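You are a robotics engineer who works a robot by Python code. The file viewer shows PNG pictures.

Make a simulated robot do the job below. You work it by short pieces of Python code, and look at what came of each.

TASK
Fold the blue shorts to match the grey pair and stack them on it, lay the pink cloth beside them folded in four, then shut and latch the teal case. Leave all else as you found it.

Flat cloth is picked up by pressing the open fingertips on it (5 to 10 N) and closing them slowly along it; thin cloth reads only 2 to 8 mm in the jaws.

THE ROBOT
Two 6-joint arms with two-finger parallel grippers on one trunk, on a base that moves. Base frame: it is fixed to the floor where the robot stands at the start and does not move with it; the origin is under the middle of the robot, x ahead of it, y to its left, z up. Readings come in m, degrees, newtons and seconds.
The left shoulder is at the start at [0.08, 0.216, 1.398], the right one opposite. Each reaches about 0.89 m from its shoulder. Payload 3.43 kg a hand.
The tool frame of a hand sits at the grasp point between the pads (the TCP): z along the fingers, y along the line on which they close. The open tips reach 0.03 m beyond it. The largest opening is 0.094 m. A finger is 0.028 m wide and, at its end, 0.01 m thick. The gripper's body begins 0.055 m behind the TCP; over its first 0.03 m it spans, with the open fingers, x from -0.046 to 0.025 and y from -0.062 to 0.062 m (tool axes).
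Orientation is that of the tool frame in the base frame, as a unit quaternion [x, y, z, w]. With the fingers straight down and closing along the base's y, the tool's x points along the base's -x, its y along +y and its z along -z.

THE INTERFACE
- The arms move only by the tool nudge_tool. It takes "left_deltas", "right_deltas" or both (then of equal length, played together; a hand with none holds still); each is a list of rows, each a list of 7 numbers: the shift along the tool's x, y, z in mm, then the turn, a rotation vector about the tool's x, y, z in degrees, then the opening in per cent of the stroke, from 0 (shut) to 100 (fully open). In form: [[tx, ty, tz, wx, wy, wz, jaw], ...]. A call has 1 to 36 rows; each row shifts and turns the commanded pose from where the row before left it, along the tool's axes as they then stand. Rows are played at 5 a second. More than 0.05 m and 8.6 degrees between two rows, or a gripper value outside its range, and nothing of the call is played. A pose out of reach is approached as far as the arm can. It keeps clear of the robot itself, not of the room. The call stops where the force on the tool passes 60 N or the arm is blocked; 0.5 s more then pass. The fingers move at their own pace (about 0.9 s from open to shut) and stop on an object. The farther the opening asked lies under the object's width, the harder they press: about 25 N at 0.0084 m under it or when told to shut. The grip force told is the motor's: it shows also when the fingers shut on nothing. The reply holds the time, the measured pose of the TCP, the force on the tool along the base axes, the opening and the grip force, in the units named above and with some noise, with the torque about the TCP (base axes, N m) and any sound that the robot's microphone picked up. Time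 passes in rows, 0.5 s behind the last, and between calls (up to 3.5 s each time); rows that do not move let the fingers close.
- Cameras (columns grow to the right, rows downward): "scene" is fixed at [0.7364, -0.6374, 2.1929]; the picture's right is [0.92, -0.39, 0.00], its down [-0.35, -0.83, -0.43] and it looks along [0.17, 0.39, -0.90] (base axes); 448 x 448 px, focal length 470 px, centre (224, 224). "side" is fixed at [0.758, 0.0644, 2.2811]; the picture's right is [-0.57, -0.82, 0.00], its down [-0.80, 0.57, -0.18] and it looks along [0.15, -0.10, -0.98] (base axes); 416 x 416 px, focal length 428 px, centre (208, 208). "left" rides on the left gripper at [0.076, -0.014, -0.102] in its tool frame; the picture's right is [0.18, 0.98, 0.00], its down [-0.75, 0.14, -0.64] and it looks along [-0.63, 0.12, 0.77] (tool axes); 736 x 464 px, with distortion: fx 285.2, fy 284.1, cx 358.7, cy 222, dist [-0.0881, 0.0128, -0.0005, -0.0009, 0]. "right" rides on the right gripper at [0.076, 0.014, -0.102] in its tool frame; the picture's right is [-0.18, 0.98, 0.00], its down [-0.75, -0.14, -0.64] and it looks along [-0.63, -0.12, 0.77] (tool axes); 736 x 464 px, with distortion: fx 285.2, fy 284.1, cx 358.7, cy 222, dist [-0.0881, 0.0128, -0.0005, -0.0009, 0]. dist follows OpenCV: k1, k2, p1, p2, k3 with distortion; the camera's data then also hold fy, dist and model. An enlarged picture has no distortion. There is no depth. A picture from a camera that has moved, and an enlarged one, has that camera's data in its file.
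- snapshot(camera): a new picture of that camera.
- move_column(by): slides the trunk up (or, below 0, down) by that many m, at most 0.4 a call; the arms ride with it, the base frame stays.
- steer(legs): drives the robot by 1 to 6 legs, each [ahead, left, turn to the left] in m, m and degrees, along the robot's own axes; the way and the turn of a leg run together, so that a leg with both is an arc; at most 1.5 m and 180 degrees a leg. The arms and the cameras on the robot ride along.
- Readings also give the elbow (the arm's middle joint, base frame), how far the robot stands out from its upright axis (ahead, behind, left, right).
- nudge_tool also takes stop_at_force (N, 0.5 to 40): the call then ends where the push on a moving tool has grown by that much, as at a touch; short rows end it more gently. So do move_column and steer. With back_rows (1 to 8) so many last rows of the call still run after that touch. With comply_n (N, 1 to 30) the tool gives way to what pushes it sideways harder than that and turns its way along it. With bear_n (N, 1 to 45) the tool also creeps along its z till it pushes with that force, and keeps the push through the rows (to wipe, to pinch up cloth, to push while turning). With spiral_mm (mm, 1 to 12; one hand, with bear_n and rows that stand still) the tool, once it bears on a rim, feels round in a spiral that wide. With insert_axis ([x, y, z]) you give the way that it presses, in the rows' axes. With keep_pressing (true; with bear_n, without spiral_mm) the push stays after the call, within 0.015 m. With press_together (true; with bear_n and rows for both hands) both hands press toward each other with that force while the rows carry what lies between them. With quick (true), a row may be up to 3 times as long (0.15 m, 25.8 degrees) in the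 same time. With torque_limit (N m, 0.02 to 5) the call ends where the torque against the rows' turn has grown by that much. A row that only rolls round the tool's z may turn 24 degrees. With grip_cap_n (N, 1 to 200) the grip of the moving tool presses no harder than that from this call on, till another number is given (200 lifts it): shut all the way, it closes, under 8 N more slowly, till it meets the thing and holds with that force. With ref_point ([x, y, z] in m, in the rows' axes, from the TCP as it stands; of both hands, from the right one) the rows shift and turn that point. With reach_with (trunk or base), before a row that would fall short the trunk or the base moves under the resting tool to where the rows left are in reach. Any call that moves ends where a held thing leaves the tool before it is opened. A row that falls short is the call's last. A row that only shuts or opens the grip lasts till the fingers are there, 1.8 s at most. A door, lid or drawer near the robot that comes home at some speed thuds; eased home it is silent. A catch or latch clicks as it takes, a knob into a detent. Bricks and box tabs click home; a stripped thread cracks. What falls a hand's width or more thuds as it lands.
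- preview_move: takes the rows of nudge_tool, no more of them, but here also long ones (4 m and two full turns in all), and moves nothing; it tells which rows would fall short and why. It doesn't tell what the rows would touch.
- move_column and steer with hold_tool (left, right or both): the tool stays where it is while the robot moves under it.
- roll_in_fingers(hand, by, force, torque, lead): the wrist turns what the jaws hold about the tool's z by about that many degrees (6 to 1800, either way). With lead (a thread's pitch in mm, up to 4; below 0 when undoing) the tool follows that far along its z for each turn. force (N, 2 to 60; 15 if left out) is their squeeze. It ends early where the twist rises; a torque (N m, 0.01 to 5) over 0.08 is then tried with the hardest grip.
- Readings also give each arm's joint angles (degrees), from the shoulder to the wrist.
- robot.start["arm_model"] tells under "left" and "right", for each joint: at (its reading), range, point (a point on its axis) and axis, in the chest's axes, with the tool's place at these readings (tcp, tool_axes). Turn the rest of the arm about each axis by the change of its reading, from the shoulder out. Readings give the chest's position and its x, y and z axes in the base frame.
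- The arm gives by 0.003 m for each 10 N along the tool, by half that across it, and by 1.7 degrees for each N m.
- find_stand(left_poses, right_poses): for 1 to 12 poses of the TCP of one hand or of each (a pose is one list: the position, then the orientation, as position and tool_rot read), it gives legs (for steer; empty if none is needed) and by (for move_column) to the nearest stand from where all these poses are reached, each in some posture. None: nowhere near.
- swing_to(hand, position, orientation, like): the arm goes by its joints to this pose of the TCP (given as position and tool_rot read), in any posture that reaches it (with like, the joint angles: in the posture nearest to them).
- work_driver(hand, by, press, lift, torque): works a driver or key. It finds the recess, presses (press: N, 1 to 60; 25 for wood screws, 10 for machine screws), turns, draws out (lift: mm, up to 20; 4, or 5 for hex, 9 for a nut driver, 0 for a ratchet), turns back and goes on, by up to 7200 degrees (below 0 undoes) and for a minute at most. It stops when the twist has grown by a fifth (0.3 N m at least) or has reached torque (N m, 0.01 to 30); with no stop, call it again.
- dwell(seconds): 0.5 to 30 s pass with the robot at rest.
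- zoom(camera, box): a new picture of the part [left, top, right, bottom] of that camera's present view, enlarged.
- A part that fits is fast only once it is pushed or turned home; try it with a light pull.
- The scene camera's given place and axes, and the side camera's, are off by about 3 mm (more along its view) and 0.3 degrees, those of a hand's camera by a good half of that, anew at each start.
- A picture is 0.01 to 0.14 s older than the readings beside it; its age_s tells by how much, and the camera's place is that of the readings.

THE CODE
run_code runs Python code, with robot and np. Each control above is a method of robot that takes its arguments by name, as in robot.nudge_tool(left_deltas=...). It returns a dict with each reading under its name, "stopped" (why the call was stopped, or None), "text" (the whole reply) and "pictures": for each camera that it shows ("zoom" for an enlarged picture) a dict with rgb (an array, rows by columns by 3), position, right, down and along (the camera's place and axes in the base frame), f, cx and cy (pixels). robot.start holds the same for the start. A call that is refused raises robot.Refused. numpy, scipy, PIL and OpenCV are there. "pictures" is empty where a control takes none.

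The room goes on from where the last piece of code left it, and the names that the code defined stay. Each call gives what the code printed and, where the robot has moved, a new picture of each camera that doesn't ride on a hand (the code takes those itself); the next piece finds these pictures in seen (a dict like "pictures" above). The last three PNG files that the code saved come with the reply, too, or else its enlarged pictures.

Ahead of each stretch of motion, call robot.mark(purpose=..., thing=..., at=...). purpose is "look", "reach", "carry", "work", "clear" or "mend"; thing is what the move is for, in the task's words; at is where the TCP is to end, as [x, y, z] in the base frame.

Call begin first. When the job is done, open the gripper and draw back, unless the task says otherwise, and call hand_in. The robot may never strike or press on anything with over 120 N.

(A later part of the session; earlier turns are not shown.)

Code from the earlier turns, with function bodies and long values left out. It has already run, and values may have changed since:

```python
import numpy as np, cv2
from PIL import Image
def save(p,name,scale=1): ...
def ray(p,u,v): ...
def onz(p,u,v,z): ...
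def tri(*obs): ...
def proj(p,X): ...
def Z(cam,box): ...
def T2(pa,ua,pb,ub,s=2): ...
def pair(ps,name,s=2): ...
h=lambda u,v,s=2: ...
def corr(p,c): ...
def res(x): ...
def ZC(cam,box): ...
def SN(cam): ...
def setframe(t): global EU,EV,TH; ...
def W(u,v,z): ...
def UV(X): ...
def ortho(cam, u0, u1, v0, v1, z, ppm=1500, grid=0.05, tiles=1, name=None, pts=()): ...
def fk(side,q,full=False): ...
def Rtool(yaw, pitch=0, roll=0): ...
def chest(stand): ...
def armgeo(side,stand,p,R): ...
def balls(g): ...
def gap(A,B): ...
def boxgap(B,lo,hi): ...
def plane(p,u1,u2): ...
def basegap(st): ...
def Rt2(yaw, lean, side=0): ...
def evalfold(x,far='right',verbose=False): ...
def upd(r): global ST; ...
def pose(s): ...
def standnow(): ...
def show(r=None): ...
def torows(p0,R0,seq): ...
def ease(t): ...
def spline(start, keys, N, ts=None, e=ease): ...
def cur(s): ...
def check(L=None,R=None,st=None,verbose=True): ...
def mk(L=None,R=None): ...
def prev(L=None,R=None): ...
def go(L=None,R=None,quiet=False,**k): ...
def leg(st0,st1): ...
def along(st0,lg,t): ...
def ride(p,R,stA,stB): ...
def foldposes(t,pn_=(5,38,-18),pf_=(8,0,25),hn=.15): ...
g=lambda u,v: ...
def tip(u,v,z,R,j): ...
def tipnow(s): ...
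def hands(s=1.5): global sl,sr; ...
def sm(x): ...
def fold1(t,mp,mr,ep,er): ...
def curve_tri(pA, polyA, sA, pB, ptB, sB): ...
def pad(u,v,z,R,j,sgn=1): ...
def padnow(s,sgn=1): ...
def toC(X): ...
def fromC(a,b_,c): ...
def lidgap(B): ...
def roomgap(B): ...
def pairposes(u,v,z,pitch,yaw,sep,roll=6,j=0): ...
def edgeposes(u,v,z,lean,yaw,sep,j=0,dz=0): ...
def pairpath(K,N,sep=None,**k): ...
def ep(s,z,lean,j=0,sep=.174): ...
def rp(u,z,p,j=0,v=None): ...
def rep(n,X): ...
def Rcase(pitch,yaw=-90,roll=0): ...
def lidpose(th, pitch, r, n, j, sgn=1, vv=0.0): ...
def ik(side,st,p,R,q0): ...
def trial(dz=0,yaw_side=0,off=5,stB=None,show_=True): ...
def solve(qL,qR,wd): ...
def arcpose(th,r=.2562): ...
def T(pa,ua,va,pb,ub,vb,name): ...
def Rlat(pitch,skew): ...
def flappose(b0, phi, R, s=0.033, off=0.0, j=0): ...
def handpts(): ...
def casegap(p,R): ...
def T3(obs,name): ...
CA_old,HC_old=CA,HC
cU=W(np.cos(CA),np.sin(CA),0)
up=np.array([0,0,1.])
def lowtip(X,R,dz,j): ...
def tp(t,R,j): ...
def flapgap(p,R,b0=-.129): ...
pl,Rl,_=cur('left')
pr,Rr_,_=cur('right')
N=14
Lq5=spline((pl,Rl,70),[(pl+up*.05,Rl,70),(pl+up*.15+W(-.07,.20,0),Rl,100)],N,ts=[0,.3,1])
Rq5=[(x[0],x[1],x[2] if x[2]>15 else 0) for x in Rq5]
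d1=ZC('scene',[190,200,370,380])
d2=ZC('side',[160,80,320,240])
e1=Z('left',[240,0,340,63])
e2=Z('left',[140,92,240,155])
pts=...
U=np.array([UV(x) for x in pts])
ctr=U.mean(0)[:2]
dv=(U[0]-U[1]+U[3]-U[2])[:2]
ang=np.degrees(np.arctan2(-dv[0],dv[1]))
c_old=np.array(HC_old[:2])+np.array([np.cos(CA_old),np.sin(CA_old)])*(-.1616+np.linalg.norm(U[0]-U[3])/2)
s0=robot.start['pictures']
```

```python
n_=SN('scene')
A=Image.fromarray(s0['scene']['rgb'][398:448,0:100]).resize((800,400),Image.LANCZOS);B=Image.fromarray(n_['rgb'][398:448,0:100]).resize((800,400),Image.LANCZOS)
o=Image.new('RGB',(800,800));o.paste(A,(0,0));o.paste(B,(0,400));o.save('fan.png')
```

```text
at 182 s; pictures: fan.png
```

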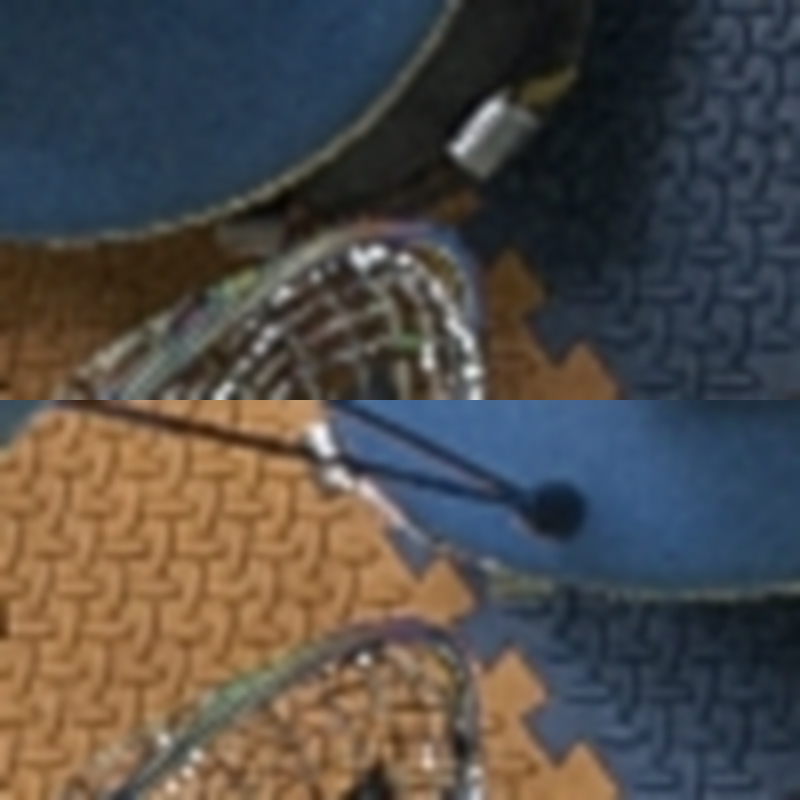

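Request:
hand_in()

```text
Handed in.
```

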